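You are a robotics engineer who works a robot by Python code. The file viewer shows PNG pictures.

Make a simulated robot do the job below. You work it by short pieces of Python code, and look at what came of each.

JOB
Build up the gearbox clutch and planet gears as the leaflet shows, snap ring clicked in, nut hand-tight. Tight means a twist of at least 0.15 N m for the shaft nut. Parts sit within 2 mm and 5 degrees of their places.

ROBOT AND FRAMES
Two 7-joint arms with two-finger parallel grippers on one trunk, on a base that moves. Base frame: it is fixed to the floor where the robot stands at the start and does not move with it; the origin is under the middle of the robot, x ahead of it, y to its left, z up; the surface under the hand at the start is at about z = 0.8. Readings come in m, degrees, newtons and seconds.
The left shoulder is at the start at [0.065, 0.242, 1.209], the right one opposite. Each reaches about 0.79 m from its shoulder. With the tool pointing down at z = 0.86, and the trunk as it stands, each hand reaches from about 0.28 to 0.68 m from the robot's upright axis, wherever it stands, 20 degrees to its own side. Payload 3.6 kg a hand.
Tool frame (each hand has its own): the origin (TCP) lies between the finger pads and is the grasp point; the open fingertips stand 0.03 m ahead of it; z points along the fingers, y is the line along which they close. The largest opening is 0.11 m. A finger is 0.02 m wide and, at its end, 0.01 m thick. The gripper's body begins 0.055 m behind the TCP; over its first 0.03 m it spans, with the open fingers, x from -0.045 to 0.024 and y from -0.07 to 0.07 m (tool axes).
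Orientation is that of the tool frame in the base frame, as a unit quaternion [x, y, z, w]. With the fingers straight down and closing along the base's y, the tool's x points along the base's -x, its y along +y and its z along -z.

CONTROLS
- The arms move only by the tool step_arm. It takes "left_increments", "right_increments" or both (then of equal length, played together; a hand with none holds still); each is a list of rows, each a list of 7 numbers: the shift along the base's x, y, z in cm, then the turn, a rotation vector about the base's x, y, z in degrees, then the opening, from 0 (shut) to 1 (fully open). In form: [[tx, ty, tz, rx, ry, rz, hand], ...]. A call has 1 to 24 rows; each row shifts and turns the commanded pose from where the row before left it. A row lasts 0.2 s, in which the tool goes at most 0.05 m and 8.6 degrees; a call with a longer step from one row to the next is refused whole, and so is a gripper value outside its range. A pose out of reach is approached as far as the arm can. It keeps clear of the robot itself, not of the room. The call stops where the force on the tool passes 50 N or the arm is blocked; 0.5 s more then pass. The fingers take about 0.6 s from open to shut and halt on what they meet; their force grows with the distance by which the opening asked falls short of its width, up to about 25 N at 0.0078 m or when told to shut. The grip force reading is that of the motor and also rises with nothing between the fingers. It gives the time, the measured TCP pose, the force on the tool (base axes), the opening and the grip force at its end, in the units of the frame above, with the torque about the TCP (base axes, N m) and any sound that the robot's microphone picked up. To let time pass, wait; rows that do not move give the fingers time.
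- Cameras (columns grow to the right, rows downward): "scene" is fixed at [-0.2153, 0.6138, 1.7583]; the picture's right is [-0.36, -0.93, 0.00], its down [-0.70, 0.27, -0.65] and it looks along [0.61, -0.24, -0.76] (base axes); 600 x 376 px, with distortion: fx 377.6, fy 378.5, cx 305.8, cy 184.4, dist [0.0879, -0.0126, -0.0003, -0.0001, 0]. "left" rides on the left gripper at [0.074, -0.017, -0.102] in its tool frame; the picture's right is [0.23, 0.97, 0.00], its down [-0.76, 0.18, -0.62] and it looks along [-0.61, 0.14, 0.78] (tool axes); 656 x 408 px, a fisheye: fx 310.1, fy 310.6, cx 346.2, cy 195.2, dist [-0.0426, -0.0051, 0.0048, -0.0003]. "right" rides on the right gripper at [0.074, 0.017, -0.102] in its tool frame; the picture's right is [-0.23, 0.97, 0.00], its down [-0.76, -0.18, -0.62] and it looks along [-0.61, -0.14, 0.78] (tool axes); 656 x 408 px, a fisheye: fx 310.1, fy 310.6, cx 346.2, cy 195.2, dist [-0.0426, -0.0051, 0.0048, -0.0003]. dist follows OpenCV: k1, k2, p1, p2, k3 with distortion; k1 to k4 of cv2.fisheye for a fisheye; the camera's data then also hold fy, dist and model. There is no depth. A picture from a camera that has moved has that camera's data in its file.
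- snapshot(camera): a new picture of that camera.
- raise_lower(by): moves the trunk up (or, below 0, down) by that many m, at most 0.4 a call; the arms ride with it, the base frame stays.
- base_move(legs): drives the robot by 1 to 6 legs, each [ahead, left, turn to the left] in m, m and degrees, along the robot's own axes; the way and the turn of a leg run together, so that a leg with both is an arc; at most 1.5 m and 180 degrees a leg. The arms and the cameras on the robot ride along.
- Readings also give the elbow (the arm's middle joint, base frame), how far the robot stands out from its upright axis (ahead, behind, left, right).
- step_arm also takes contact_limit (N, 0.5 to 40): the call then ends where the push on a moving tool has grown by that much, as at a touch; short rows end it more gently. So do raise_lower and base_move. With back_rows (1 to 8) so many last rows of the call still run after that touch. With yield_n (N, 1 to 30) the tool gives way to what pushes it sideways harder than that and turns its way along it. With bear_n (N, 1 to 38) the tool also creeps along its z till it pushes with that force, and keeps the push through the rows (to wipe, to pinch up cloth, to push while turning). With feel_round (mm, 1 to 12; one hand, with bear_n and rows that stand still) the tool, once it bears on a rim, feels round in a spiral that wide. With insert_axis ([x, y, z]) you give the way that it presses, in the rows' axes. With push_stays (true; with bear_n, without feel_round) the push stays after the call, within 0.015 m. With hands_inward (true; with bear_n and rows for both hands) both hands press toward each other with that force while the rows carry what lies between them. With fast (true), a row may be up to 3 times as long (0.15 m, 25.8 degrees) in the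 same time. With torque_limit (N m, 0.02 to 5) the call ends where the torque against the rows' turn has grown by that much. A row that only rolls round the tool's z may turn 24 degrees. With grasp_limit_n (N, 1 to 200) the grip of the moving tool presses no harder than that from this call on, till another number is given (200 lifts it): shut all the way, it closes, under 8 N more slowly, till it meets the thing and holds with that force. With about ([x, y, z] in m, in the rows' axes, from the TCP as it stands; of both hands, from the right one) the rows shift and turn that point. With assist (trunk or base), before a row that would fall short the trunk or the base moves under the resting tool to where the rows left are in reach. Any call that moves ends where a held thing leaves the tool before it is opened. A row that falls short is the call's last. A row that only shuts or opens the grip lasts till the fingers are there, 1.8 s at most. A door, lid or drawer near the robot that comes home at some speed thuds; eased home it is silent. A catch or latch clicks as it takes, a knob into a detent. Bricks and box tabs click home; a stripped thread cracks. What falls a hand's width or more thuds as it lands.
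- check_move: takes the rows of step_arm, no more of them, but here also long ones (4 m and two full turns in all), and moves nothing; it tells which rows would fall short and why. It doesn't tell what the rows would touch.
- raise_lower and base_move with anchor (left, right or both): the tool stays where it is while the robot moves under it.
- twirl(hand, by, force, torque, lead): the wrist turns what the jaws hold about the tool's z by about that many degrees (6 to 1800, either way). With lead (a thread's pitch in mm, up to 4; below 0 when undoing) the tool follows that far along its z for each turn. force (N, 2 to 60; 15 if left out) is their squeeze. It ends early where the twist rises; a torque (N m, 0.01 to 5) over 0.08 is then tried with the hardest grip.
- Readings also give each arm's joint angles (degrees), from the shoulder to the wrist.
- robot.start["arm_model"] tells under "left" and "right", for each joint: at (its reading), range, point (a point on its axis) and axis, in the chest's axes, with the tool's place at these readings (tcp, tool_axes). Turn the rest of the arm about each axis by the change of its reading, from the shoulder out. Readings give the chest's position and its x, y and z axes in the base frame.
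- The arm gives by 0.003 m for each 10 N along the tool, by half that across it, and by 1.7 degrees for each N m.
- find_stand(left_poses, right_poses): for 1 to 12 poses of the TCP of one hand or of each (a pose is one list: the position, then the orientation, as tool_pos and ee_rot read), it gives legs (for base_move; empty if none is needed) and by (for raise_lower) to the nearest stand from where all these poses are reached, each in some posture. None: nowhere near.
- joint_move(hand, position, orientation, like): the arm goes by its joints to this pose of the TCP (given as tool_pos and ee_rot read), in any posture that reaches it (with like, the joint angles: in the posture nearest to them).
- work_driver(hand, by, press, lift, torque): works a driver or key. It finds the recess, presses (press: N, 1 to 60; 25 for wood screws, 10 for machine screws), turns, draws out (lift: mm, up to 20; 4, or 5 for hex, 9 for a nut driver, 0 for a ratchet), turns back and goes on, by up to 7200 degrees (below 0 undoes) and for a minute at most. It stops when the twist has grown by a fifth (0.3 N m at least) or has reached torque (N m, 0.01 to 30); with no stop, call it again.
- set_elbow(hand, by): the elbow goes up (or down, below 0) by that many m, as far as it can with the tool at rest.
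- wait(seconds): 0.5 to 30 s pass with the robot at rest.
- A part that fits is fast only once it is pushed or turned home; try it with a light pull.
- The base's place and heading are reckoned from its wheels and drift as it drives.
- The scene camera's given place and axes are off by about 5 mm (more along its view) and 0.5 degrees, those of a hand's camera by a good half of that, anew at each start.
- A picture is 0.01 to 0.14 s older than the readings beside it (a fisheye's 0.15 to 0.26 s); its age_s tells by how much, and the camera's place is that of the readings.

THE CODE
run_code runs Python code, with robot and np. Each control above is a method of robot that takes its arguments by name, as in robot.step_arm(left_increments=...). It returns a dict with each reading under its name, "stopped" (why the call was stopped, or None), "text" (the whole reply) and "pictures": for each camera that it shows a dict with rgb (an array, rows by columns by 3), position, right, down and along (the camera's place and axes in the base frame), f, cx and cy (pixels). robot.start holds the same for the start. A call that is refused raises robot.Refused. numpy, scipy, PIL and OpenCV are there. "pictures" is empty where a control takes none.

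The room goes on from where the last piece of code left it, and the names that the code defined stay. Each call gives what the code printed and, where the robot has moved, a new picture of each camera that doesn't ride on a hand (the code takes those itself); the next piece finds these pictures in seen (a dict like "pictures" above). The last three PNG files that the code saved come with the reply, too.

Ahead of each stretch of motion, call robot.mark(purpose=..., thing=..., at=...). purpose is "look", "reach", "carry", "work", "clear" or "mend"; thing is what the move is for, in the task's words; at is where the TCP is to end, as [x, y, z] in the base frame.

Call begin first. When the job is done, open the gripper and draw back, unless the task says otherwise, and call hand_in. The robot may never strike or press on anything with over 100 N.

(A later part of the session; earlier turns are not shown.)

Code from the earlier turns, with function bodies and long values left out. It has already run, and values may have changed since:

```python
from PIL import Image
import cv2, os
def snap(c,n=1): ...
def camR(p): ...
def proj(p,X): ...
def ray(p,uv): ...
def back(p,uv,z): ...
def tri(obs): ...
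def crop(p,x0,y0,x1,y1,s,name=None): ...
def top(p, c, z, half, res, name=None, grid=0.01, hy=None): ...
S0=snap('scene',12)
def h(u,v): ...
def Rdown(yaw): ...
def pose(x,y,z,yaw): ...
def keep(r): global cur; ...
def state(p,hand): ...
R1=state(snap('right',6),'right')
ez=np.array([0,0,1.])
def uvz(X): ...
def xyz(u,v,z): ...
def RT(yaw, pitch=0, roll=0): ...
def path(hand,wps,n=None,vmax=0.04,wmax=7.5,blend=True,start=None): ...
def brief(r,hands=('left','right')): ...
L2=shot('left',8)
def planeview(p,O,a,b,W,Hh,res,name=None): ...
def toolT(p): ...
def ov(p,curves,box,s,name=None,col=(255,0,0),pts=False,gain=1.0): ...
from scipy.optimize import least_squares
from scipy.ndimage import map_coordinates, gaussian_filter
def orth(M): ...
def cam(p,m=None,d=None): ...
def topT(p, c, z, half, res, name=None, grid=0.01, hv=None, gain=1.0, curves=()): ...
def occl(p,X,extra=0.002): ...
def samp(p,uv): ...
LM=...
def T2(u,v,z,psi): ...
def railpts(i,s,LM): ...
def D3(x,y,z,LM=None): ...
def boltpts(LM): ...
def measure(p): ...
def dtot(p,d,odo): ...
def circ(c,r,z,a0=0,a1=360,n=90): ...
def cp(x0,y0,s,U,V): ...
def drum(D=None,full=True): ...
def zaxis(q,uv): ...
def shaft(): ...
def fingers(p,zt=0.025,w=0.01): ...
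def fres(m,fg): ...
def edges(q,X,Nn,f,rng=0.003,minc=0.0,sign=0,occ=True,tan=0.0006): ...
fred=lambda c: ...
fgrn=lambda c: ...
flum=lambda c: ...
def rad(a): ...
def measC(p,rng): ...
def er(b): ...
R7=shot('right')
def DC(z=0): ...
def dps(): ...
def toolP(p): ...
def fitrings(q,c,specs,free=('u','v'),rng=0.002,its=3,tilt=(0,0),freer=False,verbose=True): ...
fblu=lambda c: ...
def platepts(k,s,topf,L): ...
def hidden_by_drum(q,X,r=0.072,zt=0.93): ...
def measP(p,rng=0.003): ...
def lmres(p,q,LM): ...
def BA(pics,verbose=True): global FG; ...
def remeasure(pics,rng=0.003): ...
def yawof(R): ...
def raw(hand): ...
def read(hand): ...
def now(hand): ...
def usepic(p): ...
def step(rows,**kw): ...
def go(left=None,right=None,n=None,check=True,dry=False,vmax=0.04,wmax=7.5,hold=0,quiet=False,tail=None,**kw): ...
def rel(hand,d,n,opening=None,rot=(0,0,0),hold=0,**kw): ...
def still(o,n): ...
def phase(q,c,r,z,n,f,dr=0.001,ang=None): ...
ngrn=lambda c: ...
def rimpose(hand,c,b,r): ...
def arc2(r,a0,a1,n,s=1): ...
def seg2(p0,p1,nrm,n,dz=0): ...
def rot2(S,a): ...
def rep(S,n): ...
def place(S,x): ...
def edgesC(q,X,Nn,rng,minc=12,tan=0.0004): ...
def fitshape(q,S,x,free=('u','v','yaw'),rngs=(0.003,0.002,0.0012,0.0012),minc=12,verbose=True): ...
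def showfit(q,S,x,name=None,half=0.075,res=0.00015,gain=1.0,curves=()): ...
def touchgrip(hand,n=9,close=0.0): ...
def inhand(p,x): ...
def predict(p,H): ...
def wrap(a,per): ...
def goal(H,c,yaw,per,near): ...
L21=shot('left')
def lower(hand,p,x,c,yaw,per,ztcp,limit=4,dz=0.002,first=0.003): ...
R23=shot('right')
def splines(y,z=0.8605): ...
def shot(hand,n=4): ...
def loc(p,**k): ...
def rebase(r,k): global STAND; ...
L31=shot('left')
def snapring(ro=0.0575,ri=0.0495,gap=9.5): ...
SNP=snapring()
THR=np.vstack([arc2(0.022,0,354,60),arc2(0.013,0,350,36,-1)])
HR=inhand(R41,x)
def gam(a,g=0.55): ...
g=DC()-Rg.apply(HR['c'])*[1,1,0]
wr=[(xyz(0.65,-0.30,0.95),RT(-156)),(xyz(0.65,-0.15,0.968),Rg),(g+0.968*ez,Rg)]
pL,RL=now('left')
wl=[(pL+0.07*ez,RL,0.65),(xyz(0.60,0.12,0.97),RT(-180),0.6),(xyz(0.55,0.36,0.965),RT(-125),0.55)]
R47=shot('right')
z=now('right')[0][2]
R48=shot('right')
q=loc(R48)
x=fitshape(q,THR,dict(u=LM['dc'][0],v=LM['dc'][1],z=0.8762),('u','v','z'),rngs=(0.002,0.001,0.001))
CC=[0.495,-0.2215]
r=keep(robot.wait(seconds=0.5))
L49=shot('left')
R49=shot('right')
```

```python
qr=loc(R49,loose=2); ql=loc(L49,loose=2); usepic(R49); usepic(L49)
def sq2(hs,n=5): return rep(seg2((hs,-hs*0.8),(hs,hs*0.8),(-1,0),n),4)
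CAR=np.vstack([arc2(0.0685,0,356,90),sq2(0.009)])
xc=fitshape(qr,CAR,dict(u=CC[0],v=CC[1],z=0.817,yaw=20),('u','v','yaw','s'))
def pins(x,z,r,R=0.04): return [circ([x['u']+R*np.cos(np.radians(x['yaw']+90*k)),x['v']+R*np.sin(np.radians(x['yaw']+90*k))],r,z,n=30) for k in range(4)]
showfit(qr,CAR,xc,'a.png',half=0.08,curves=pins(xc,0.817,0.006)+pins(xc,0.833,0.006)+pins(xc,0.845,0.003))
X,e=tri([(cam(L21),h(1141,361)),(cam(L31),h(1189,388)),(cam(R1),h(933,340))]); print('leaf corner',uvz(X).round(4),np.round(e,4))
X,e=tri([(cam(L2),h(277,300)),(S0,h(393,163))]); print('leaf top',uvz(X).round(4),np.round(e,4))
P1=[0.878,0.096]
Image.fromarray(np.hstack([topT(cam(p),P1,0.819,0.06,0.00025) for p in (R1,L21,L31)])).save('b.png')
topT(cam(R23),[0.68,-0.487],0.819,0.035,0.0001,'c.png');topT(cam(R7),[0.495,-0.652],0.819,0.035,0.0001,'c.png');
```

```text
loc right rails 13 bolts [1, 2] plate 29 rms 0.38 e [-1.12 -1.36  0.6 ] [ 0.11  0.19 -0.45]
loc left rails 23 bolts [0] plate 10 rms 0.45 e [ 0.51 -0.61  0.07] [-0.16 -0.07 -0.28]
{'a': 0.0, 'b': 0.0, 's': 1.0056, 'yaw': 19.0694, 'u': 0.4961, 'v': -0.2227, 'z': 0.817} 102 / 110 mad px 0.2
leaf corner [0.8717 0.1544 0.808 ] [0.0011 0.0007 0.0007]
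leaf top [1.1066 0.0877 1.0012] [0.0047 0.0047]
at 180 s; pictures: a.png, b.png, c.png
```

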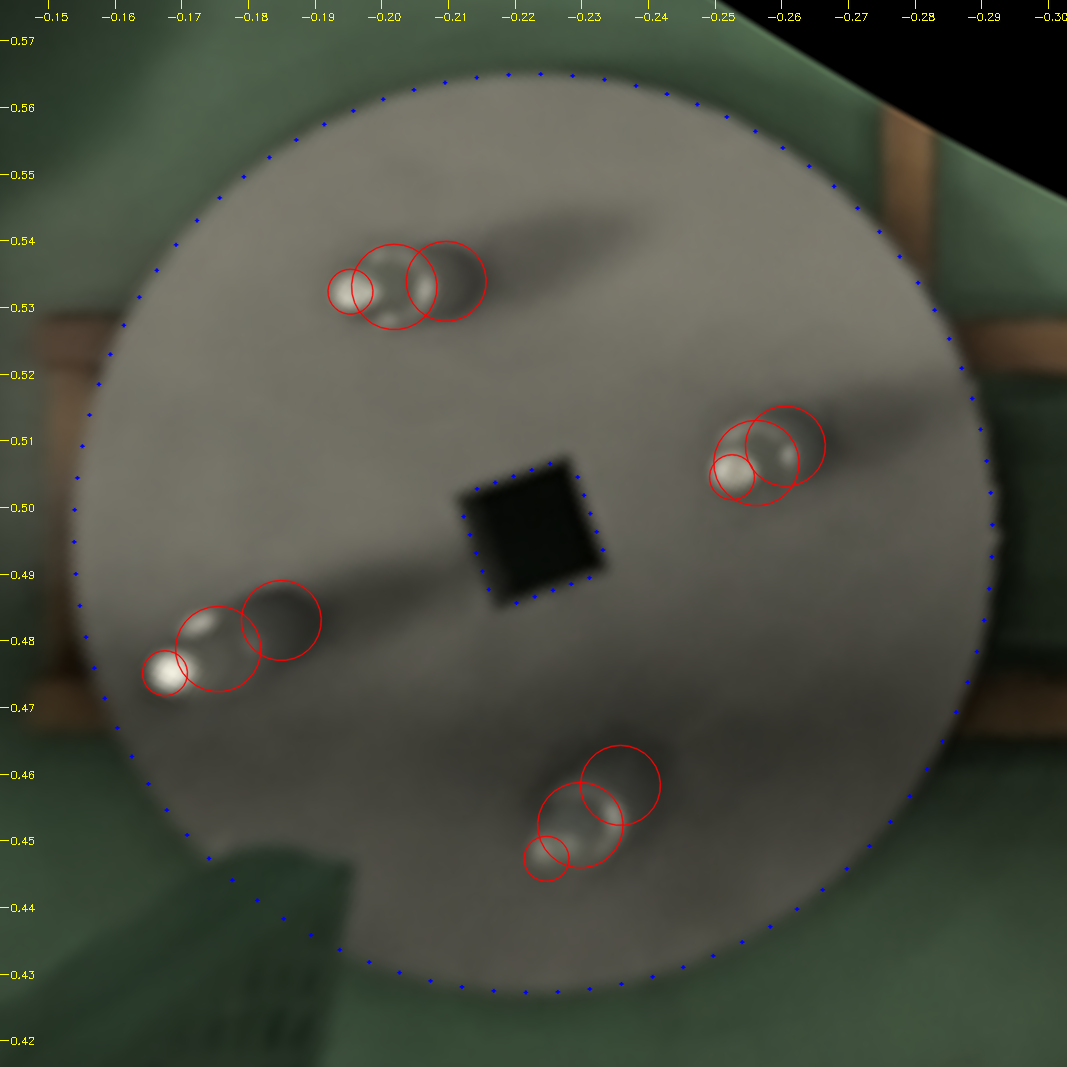

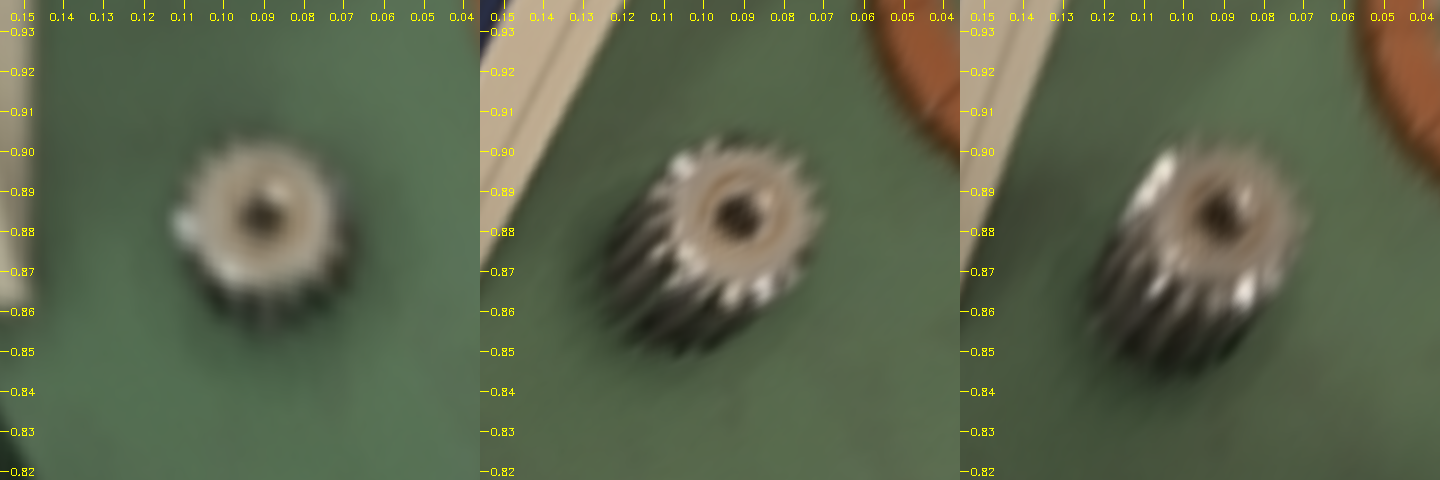

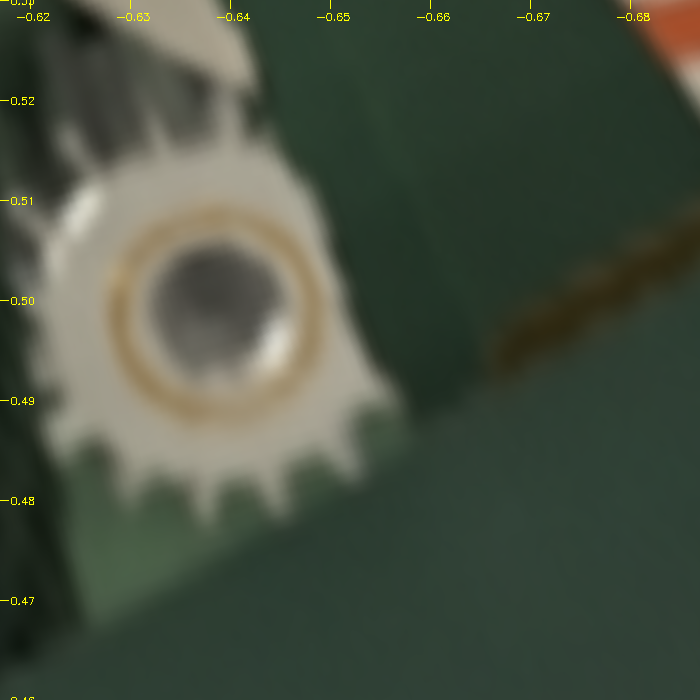

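```python
import inspect
print(xc, LM['dc'], dps())
print(now('right'), now('left'))
```

```text
{'a': 0.0, 'b': 0.0, 's': 1.0055794790479426, 'yaw': 19.069444449270872, 'u': 0.49614824174692534, 'v': -0.2227116072820499, 'z': 0.817} [ 0.57685681 -0.03272296] -0.4133085236450317
(array([ 0.55916662, -0.06240476,  0.96590411]), Rotation.from_matrix(array([[ 9.66642278e-01,  2.56021853e-01, -7.45097044e-03],
                            [ 2.56012998e-01, -9.66670981e-01, -2.13511335e-03],
                            [-7.74927258e-03,  1.56345556e-04, -9.99969962e-01]]))) (array([0.63332401, 0.3265701 , 0.96627415]), Rotation.from_matrix(array([[ 7.63627766e-01,  6.45656589e-01,  4.51840603e-04],
                            [ 6.45655145e-01, -7.63624125e-01, -2.76221987e-03],
                            [-1.43840907e-03,  2.40104100e-03, -9.99996083e-01]])))
at 180 s; pictures: none, as the robot has not moved
```

```python
S=snap('scene',4)
Image.fromarray(cv2.resize(S['rgb'],None,fx=2,fy=2,interpolation=cv2.INTER_CUBIC)).save('s.png')
Image.fromarray(cv2.resize(R49['rgb'],None,fx=2,fy=2,interpolation=cv2.INTER_CUBIC)).save('r.png')
Image.fromarray(cv2.resize(L49['rgb'],None,fx=2,fy=2,interpolation=cv2.INTER_CUBIC)).save('l.png')
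print(CAR.shape)
```

```text
(110, 5)
at 180 s; pictures: s.png, r.png, l.png
```

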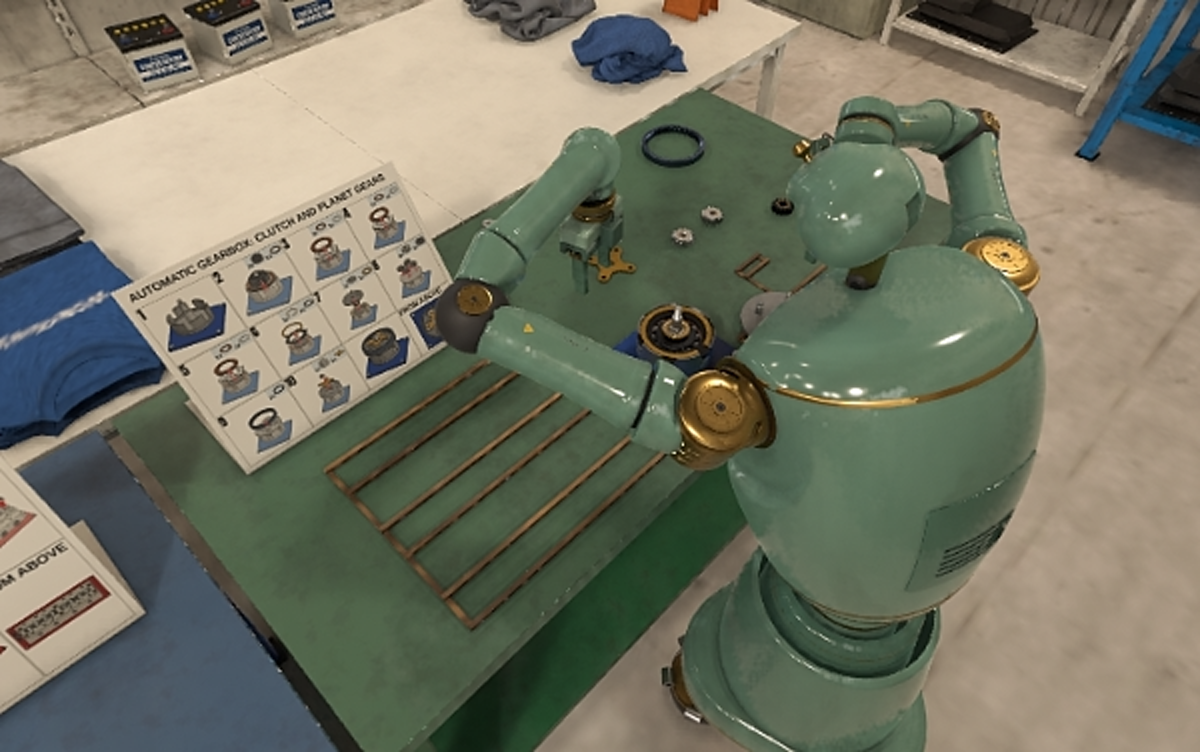

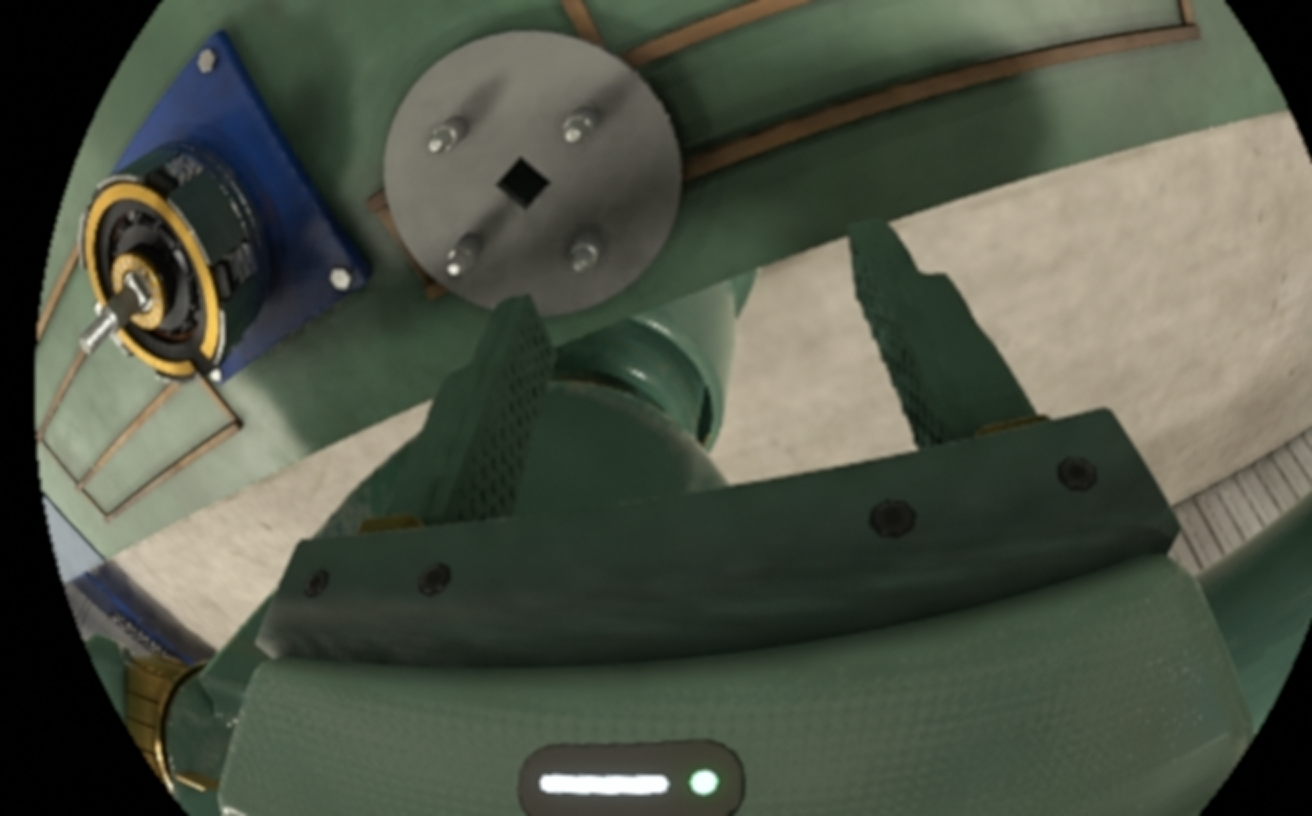

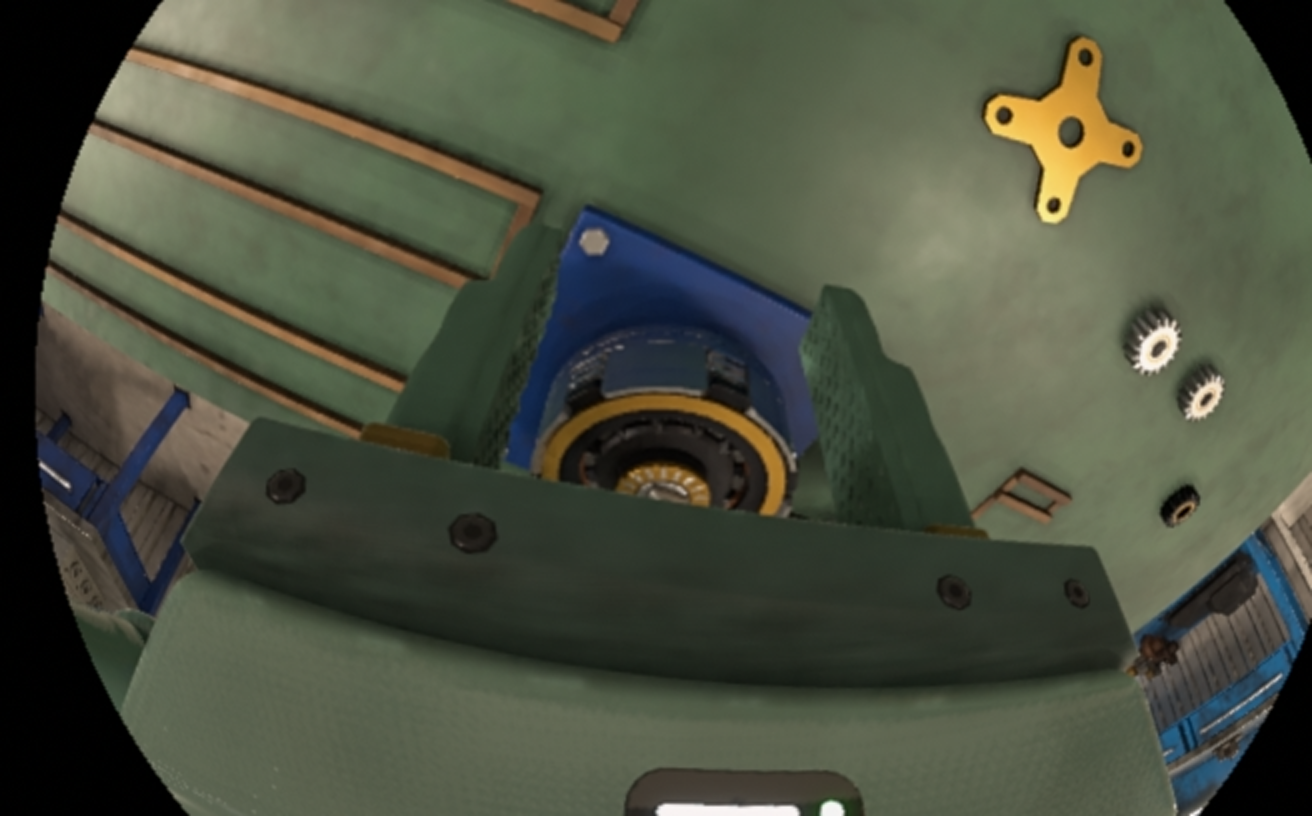

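```python
print(robot.mark.__doc__)
cx=xyz(xc['u'],xc['v'],0)
Rw=[(cx+ez*0.90,RT(-161),0.98),(cx+ez*0.882,RT(-161),0.98)]
Lw=[(xyz(0.86,0.075,0.93),RT(-88),0.58),(xyz(0.883,0.088,0.885),RT(-85),0.58)]
go(right=Rw,left=Lw,dry=True)
# leaflet check from earlier pictures
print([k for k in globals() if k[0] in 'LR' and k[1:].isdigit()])
```

```text
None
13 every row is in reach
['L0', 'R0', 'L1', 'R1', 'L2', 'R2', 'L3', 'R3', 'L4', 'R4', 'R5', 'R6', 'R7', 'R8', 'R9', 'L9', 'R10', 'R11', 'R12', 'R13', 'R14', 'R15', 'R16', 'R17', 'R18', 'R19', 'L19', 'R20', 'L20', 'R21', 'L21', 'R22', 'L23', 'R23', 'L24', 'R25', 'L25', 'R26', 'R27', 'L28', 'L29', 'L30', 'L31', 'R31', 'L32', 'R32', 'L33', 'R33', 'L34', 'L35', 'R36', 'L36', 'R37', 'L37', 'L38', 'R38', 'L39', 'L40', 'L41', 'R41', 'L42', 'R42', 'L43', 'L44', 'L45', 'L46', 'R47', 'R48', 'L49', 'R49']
at 180 s; pictures: scene
```

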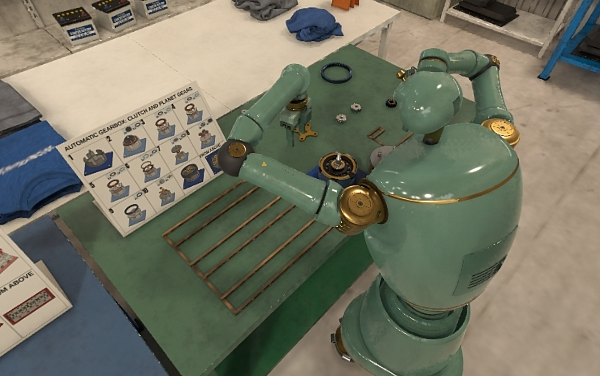

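```python
robot.mark(purpose='reach',thing='planet carrier',at=list(map(float,cx+ez*0.846)))
r=go(right=Rw,left=Lw,hold=2)
R50=shot('right'); L50=shot('left')
qr=loc(R50,loose=1,rng=0.003); ql=loc(L50,loose=1,rng=0.003)
x=fitshape(qr,CAR,xc,free=('u','v','yaw'))
ov(qr,pins(x,0.817,0.006)+pins(x,0.833,0.006)+pins(x,0.845,0.00375)+[circ([x['u'],x['v']],0.0688,0.817)],(130,0,530,300),3,'a.png',gain=1.3)
Image.fromarray(cv2.resize(L50['rgb'],None,fx=2,fy=2,interpolation=cv2.INTER_CUBIC)).save('l.png')
topT(ql,[0.883,0.091],0.82,0.035,0.0001,'b.png')
```

```text
t=183.3 stopped=None
 left: uvz=[0.8808 0.0878 0.8852] yaw=-84.8 zax=[-0.004 -0.001 -1.   ] F=[0.5, -0.2, -0.4] T=[-0.02, 0.01, -0.01] gap=0.0638 gf=0.1 q=[125.3, 39.5, -103.8, 70.9, 138.1, -109.9, -4.2] elb=[0.658 0.272 1.069]
 right: uvz=[ 0.4976 -0.2209  0.8809] yaw=-160.5 zax=[ 0.004  0.004 -1.   ] F=[-0.1, -0.8, 0.2] T=[0.01, 0.03, 0.04] gap=0.1072 gf=0.0 q=[107.1, 30.2, -71.9, 137.6, -126.1, 129.3, 27.1] elb=[ 0.485 -0.502  1.003]
left joints allow a turn about the tool's z of: [200.0, -190.0]
right joints allow a turn about the tool's z of: [170.0, -210.0]
loc right rails 13 bolts [2] plate 17 rms 0.55 e [ 0.43  0.57 -0.47] [ 0.05 -0.03  0.11]
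loc left rails 9 bolts [0] plate 10 rms 0.69 e [ 0.03 -0.53  0.16] [-0.19  0.08 -0.08]
{'a': 0.0, 'b': 0.0, 's': 1.0056, 'yaw': 18.6428, 'u': 0.4958, 'v': -0.2218, 'z': 0.817} 97 / 110 mad px 0.1
at 183 s; pictures: scene, a.png, l.png, b.png
```

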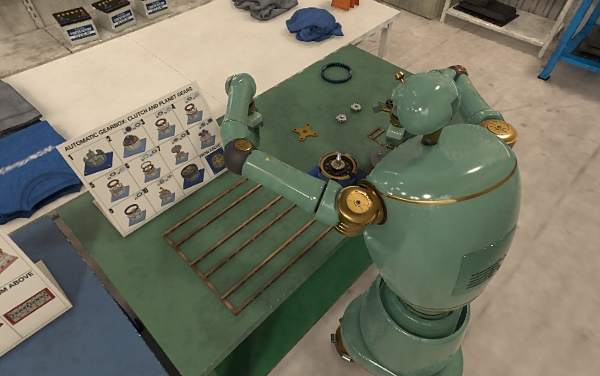

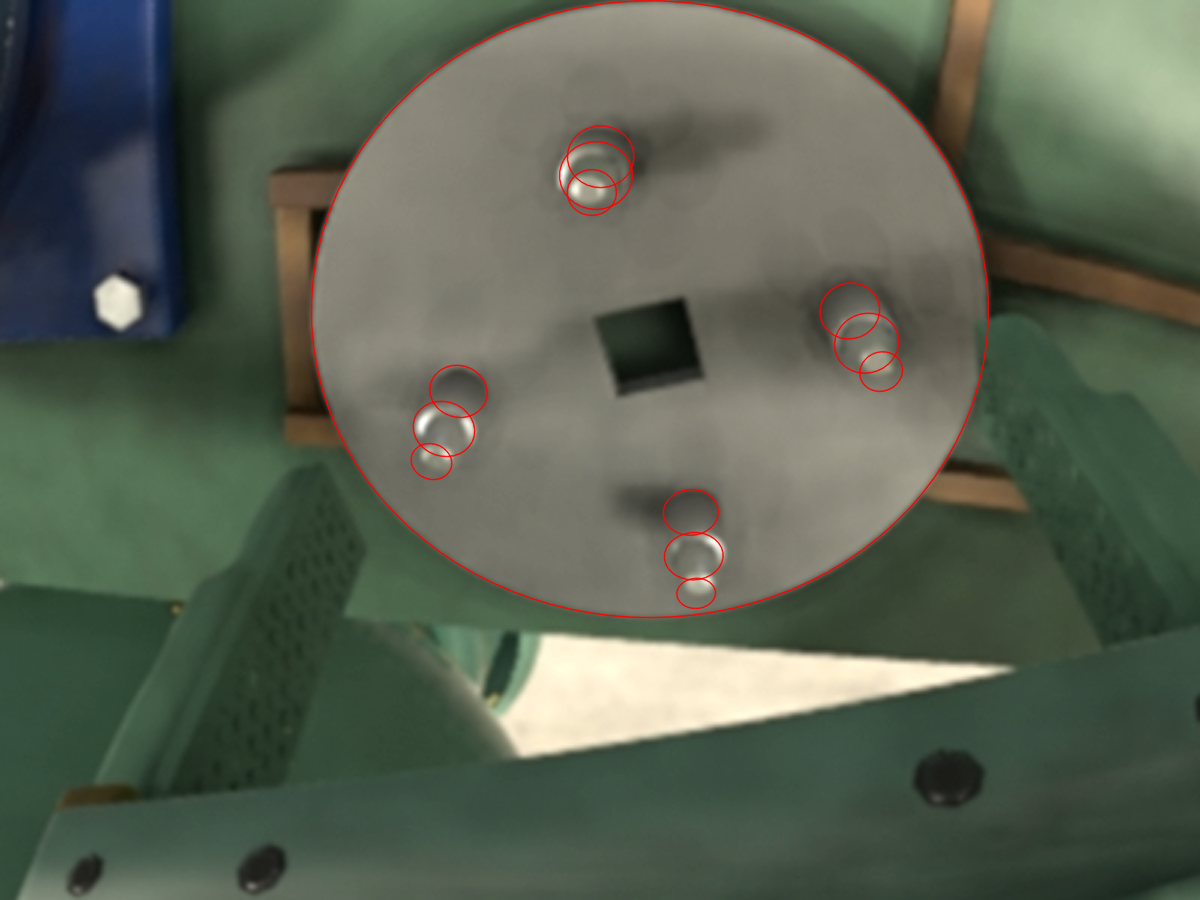

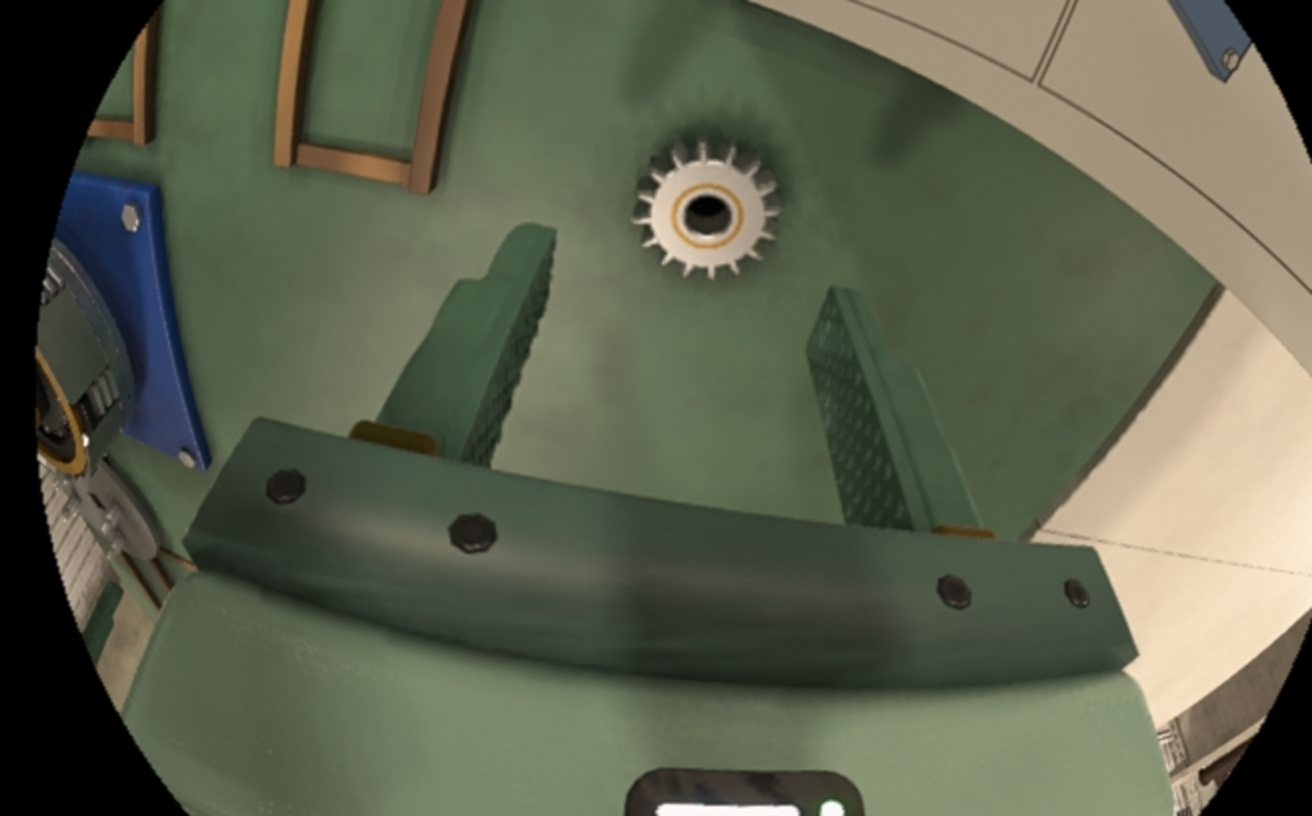

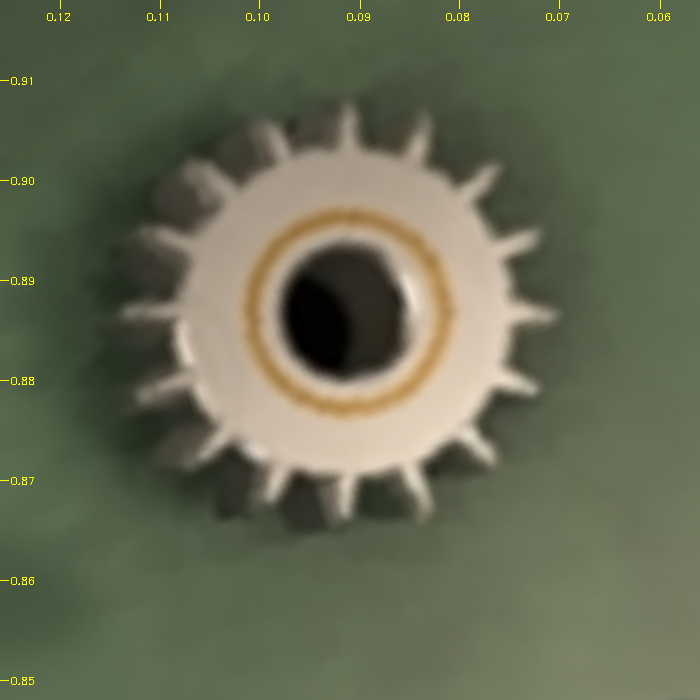

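```python
xc=x
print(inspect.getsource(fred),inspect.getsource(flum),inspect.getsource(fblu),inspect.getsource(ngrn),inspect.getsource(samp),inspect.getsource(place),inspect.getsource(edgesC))
fgold=lambda c:(c[...,0]-c[...,2])/(c.sum(-1)+30)*300
def goldring(q,c,z,r=0.0096,verbose=True):
    # centre of the thin bronze bush ring, by the ridge of (R-B)
    c=np.array(c,float); a=np.arange(0,360,6.)
    for rng in (0.003,0.0015,0.0015):
        o=np.linspace(-rng,rng,41); X=xyz(c[0],c[1],z)+(r+o)[None,:,None]*rad(a)[:,None,:]
        f=gaussian_filter(fgold(samp(q,proj(q,X))),(0.7,1.5),mode='nearest'); k=f[:,1:-1].argmax(1)+1; i=np.arange(len(a))
        A,B,D=f[i,k-1],f[i,k],f[i,k+1]; off=o[k]+np.clip(0.5*(A-D)/(A-2*B+D-1e-12),-1,1)*(o[1]-o[0])
        ok=(k>1)&(k<39)&~occl(q,X[:,20]); t=np.radians(a[ok])
        s=least_squares(lambda y:(y[0]*np.cos(t)+y[1]*np.sin(t)+y[2]-off[ok])*1e3,[0,0,0],loss='cauchy',f_scale=0.15,x_scale=1e-3)
        c+=s.x[:2]; r+=s.x[2]
    if verbose: print('gold',c.round(4),'r',round(r*1e3,2),ok.sum(),'mad mm',np.median(np.abs(s.fun)).round(2))
    return c,r
for z in (0.817,0.82):
    c,rr=goldring(ql,[0.8868,0.091],z)
    print([np.round(phase(ql,c,r_,z,16,flum),2) for r_ in (0.018,0.019,0.020)])
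# older views of the planets, for their height
for nm in ['L49','L46','L45','L44','L43','L42','L41','L40','L39','L38','R48','R47','R42','R41','R38','R37','R36']:
    q=cam(globals()[nm]); print(nm,[(k,proj(q,xyz(*c_,0.82)).round(0)) for k,c_ in dict(p1=(0.887,0.091),p2=(0.765,-0.28),p3=(0.768,-0.37),sun=(0.68,-0.487),p4=(0.499,-0.639)).items() if not occl(q,xyz(*c_,0.82)[None])[0]])
```

```text
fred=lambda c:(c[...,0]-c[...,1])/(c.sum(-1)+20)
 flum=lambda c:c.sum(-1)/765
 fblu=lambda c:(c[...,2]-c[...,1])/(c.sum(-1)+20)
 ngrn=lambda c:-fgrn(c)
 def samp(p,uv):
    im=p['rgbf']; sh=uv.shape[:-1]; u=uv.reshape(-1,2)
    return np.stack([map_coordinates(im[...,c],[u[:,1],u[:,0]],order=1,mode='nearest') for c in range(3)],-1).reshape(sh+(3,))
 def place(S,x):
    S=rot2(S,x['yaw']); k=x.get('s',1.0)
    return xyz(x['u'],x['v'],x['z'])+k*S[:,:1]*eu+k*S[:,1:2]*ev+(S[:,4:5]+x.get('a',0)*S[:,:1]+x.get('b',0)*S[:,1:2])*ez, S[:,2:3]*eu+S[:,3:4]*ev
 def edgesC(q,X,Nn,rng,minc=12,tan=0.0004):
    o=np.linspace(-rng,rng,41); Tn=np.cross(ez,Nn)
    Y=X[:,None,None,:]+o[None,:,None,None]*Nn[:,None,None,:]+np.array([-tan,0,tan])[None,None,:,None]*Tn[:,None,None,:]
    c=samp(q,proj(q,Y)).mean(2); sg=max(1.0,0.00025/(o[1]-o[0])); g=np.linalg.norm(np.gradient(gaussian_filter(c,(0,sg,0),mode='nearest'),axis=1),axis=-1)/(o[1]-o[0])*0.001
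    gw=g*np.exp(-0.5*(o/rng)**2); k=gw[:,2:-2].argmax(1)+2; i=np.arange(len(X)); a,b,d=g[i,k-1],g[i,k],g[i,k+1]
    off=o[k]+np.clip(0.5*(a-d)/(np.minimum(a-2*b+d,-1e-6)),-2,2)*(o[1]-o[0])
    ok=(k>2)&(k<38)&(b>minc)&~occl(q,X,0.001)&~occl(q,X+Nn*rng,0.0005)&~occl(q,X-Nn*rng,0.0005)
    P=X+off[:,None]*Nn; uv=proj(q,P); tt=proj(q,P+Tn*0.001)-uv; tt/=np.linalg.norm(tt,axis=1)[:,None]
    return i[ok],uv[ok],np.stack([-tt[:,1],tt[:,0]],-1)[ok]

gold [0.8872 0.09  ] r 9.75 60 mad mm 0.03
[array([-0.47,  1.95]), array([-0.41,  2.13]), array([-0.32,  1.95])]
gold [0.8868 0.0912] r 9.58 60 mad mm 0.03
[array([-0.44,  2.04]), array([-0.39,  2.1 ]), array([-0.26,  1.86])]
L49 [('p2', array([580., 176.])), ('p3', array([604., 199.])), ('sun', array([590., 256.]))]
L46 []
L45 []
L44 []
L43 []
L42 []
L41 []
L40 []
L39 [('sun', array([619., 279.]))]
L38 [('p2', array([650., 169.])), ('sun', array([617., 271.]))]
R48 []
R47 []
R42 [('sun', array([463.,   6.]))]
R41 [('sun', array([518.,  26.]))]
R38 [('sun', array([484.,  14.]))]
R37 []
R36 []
at 183 s; pictures: none, as the robot has not moved
```

```python
usepic(R50); usepic(L50)
cx=xyz(xc['u'],xc['v'],0); yc=xc['yaw']-180
p1=np.array([0.8871,0.0904]); yp=-0.4+11.25-90
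robot.mark(purpose='reach',thing='planet carrier (right), planet gear (left)',at=list(map(float,cx+ez*0.8462)))
Rw=[(cx+ez*0.868,RT(yc),0.96),(cx+ez*0.8462,RT(yc),0.93)]
Lw=[(xyz(*p1,0.858),RT(yp),0.55),(xyz(*p1,0.8325),RT(yp),0.50)]
r=go(right=Rw,left=Lw,vmax=0.012,hold=2)
R51=shot('right'); L51=shot('left')
qr2=loc(R51,loose=1,rng=0.003); ql2=loc(L51,loose=1,rng=0.003)
x=fitshape(qr2,CAR,xc,free=('u','v','yaw'))
for z in (0.815,0.817,0.819,0.821):
    print(z,goldring(ql,p1,z,verbose=False),goldring(ql2,p1,z,verbose=False))
Image.fromarray(cv2.resize(R51['rgb'],None,fx=2,fy=2,interpolation=cv2.INTER_CUBIC)).save('r.png')
Image.fromarray(cv2.resize(L51['rgb'],None,fx=2,fy=2,interpolation=cv2.INTER_CUBIC)).save('l.png')
print(uvz(toolP(R51)[0]),uvz(toolP(L51)[0]))
```

```text
t=185.3 stopped=None
 left: uvz=[0.8851 0.093  0.8329] yaw=-78.8 zax=[-0.006  0.005 -1.   ] F=[0.3, -0.1, 0.1] T=[-0.01, 0.0, 0.01] gap=0.0553 gf=0.1 q=[119.8, 40.1, -104.1, 71.3, 131.8, -103.1, -1.6] elb=[0.66  0.271 1.042]
 right: uvz=[ 0.4956 -0.2197  0.8467] yaw=-161.0 zax=[ 0.  0. -1.] F=[1.0, 0.5, -0.9] T=[0.02, 0.01, 0.02] gap=0.1025 gf=0.1 q=[103.1, 30.8, -76.3, 139.1, -130.8, 126.2, 29.3] elb=[ 0.479 -0.506  0.982]
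left joints allow a turn about the tool's z of: [200.0, -190.0]
right joints allow a turn about the tool's z of: [170.0, -210.0]
loc right rails 13 bolts [2] plate 17 rms 0.83 e [-1.21  0.46  0.05] [-0.    0.01  0.02]
loc left rails 8 bolts [] plate 5 rms 0.76 e [ 1.13 -2.83  0.24] [-0.21  0.1   0.07]
{'a': 0.0, 'b': 0.0, 's': 1.0056, 'yaw': 18.1842, 'u': 0.4961, 'v': -0.2216, 'z': 0.817} 66 / 110 mad px 0.15
0.815 (array([0.88750775, 0.089225  ]), np.float64(0.009866968776049095)) (array([0.8878233 , 0.08887374]), np.float64(0.009919004937730453))
0.817 (array([0.88720707, 0.09001081]), np.float64(0.00975125349978049)) (array([0.88733476, 0.08999708]), np.float64(0.009752213656763747))
0.819 (array([0.88690642, 0.09079663]), np.float64(0.00963559023212896)) (array([0.88684616, 0.09112038]), np.float64(0.009585463656222957))
0.821 (array([0.88660577, 0.09158243]), np.float64(0.009519904556525587)) (array([0.88635754, 0.09224364]), np.float64(0.009418702518266455))
[ 0.49454682 -0.22091082  0.8463454 ] [0.88625105 0.09012412 0.83313552]
at 185 s; pictures: scene, r.png, l.png
```

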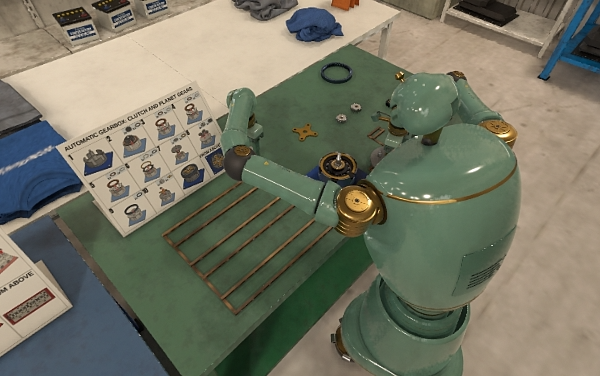

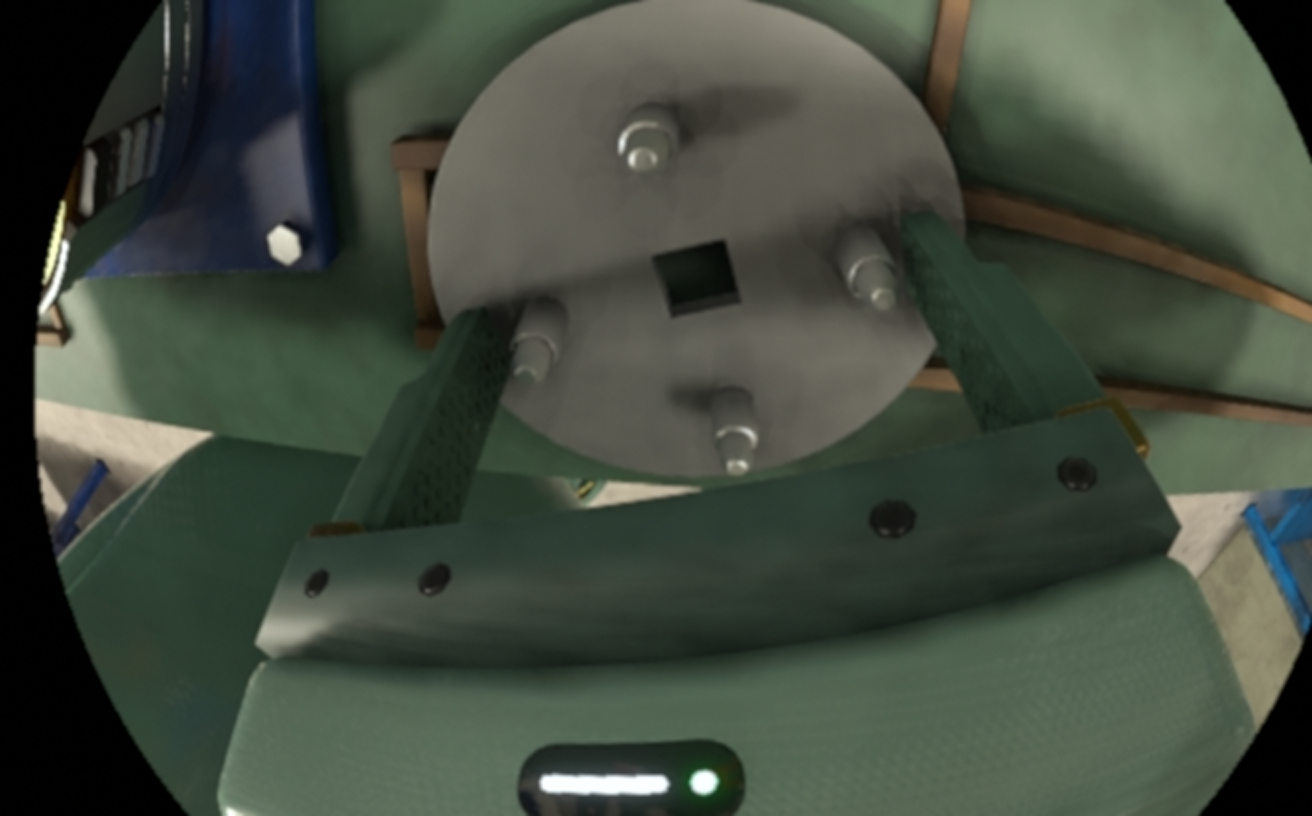

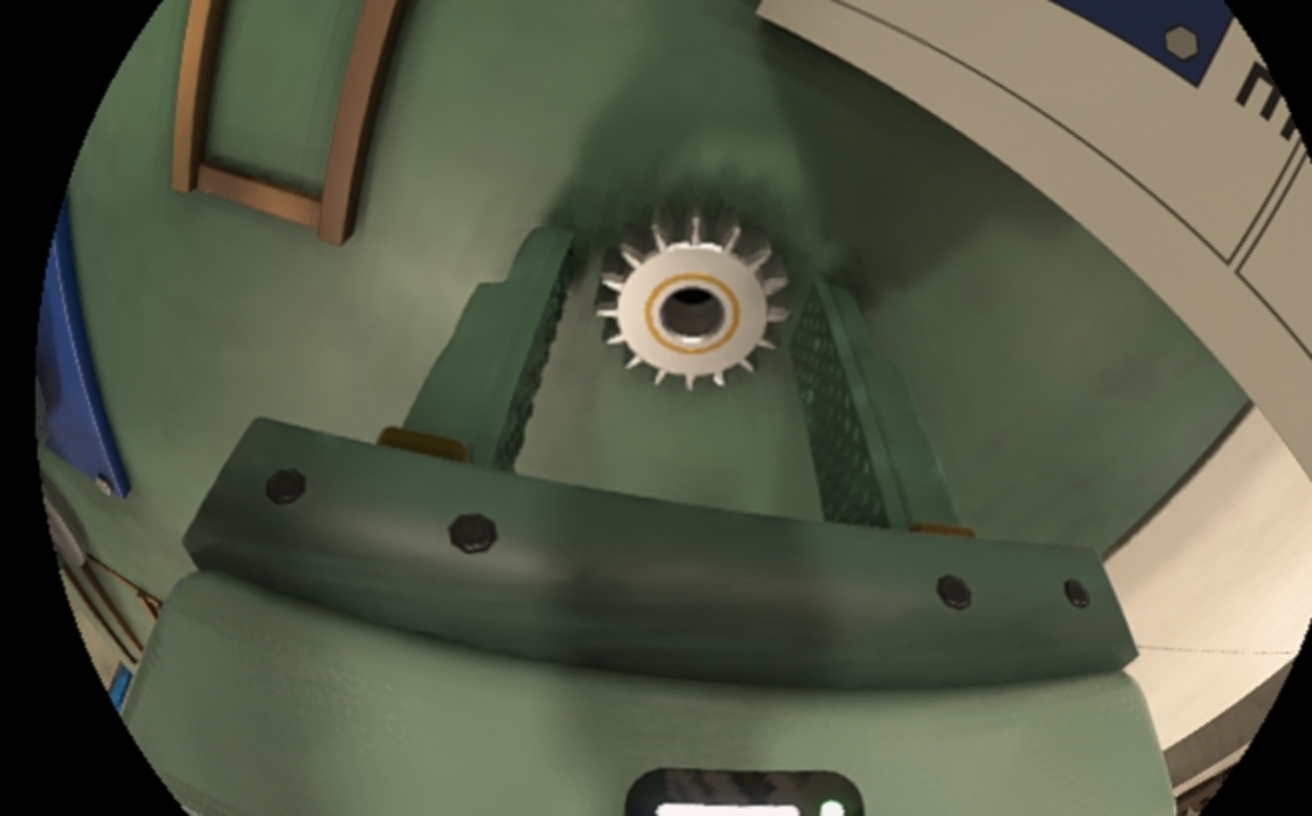

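```python
usepic(R51); usepic(L51)
dR=xyz(x['u'],x['v'],0)-now('right')[0]*[1,1,0]; dL=xyz(0.8873,0.0900,0)-now('left')[0]*[1,1,0]
r=step({'right':[list(np.r_[dR*100,0,0,-0.4,0.88])]+still(0,4),'left':[list(np.r_[dL*100,0,0,0,0.45])]+still(0,4)}); brief(r)
```

```text
t=186.6 stopped=None
 left: uvz=[0.8877 0.0922 0.8331] yaw=-78.5 zax=[-0.005  0.003 -1.   ] F=[-1.2, 0.0, 2.2] T=[0.03, -0.01, 0.01] gap=0.0426 gf=25.1 q=[119.7, 39.8, -104.0, 70.8, 131.9, -103.2, -1.7] elb=[0.66  0.271 1.041]
 right: uvz=[ 0.4974 -0.2212  0.8474] yaw=-161.4 zax=[ 0.002 -0.006 -1.   ] F=[0.2, -0.4, 0.3] T=[0.03, 0.03, 0.03] gap=0.0919 gf=25.1 q=[103.3, 30.8, -76.6, 138.8, -131.1, 126.3, 29.3] elb=[ 0.481 -0.502  0.982]
left joints allow a turn about the tool's z of: [200.0, -190.0]
right joints allow a turn about the tool's z of: [170.0, -210.0]
at 187 s; pictures: scene
```

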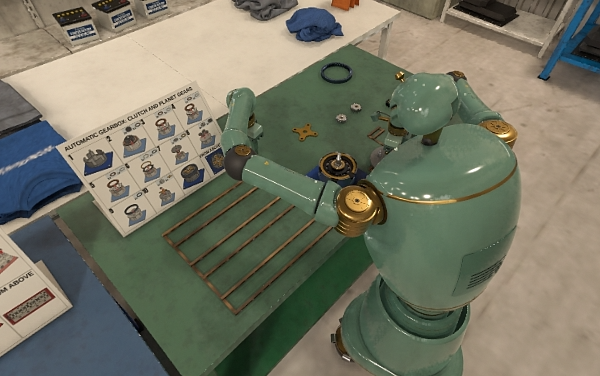

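```python
R52=shot('right'); q=loc(R52,loose=1,rng=0.003); x=fitshape(q,CAR,x,free=('u','v','yaw')); HC=inhand(R52,x); print(HC); usepic(R52)
L52=shot('left'); ql=cam(L52); c,rr=goldring(ql,[0.8873,0.09],0.817); ph=phase(ql,c,0.019,0.817,16,flum); HP1=inhand(L52,dict(u=c[0],v=c[1],z=0.817,yaw=ph[0])); print(ph,HP1, wrap(HP1['dy'],22.5))
g,Rg=goal(HC,LM['dc'],dps(),90,-180)
t=now('right')[0]; tl=now('left')[0]
robot.mark(purpose='carry',thing='planet carrier',at=list(map(float,g+ez*0.912)))
Rw=[(t+ez*0.05,None,0),(t*[1,1,0]*0.7+g*0.3+ez*0.96,RT(-168),0),(t*[1,1,0]*0.4+g*0.6+ez*0.974,RT(-174),0),(g+ez*0.972,Rg,0)]
Lw=[(tl+ez*0.05,None,0),(xyz(0.79,0.085,0.965),RT(-88),0)]
r=go(right=Rw,left=Lw,vmax=0.028,hold=2)
R53=shot('right'); q=loc(R53,loose=1,rng=0.003); x=fitshape(q,CAR,predict(R53,HC),free=('u','v','yaw')); print(predict(R53,HC),LM['dc'])
x2=fitshape(q,CAR,x,free=('u','v','yaw','z','a','b'))
ov(q,pins(x,x['z'],0.006)+pins(x,x['z']+0.015,0.006)+[circ([x['u'],x['v']],0.0688,x['z'])]+shaft(),(130,0,530,300),3,'a.png',gain=1.3)
```

```text
loc right rails 14 bolts [2] plate 16 rms 0.86 e [-0.08 -0.34 -0.62] [-0.09  0.02 -0.09]
{'a': 0.0, 'b': 0.0, 's': 1.0056, 'yaw': 17.8361, 'u': 0.4964, 'v': -0.2217, 'z': 0.817} 64 / 110 mad px 0.14
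{'c': array([ 0.00024742, -0.00025538,  0.02893258]), 'dy': np.float64(179.53692076943)}
gold [0.8876 0.0905] r 9.72 60 mad mm 0.02
(np.float64(-0.10467259554890783), np.float64(1.282707106824118)) {'c': array([-4.50929833e-05,  2.99133954e-04,  1.61266354e-02]), 'dy': np.float64(78.58039960931646)} 11.080399609316459
t=189.7 stopped=None
 left: uvz=[0.7885 0.0872 0.964 ] yaw=-88.1 zax=[ 0.006  0.002 -1.   ] F=[-0.6, 0.7, -0.6] T=[0.0, 0.01, 0.01] gap=0.0426 gf=25.3 q=[141.0, 47.8, -106.6, 94.6, 149.7, -117.1, 11.0] elb=[0.62 0.32 1.12]
 right: uvz=[ 0.5769 -0.0314  0.9725] yaw=-179.9 zax=[ 0.005 -0.003 -1.   ] F=[-0.2, 0.5, -8.3] T=[0.02, 0.02, 0.0] gap=0.0919 gf=25.3 q=[121.8, -8.5, -71.3, 93.3, -127.4, 134.6, 40.1] elb=[ 0.55  -0.31   1.076]
left joints allow a turn about the tool's z of: [220.0, -180.0]
right joints allow a turn about the tool's z of: [150.0, -220.0]
loc right rails 51 bolts [0] plate 6 rms 0.25 e [ 1.48 -0.39 -0.13] [-0.06 -0.24 -0.46]
{'a': 0.0, 'b': 0.0, 's': 1.0, 'yaw': 361.0677, 'u': 0.5786, 'v': -0.0329, 'z': 0.943} 59 / 110 mad px 0.13
{'u': np.float64(0.5785578534662237), 'v': np.float64(-0.03284565123439985), 'z': np.float64(0.9430391571604898), 'yaw': np.float64(359.14623616986853)} [ 0.57685681 -0.03272296]
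{'a': 0.0027, 'b': 0.0013, 's': 1.0, 'yaw': 360.8683, 'u': 0.5786, 'v': -0.0329, 'z': 0.9429} 58 / 110 mad px 0.13
at 190 s; pictures: scene, a.png
```

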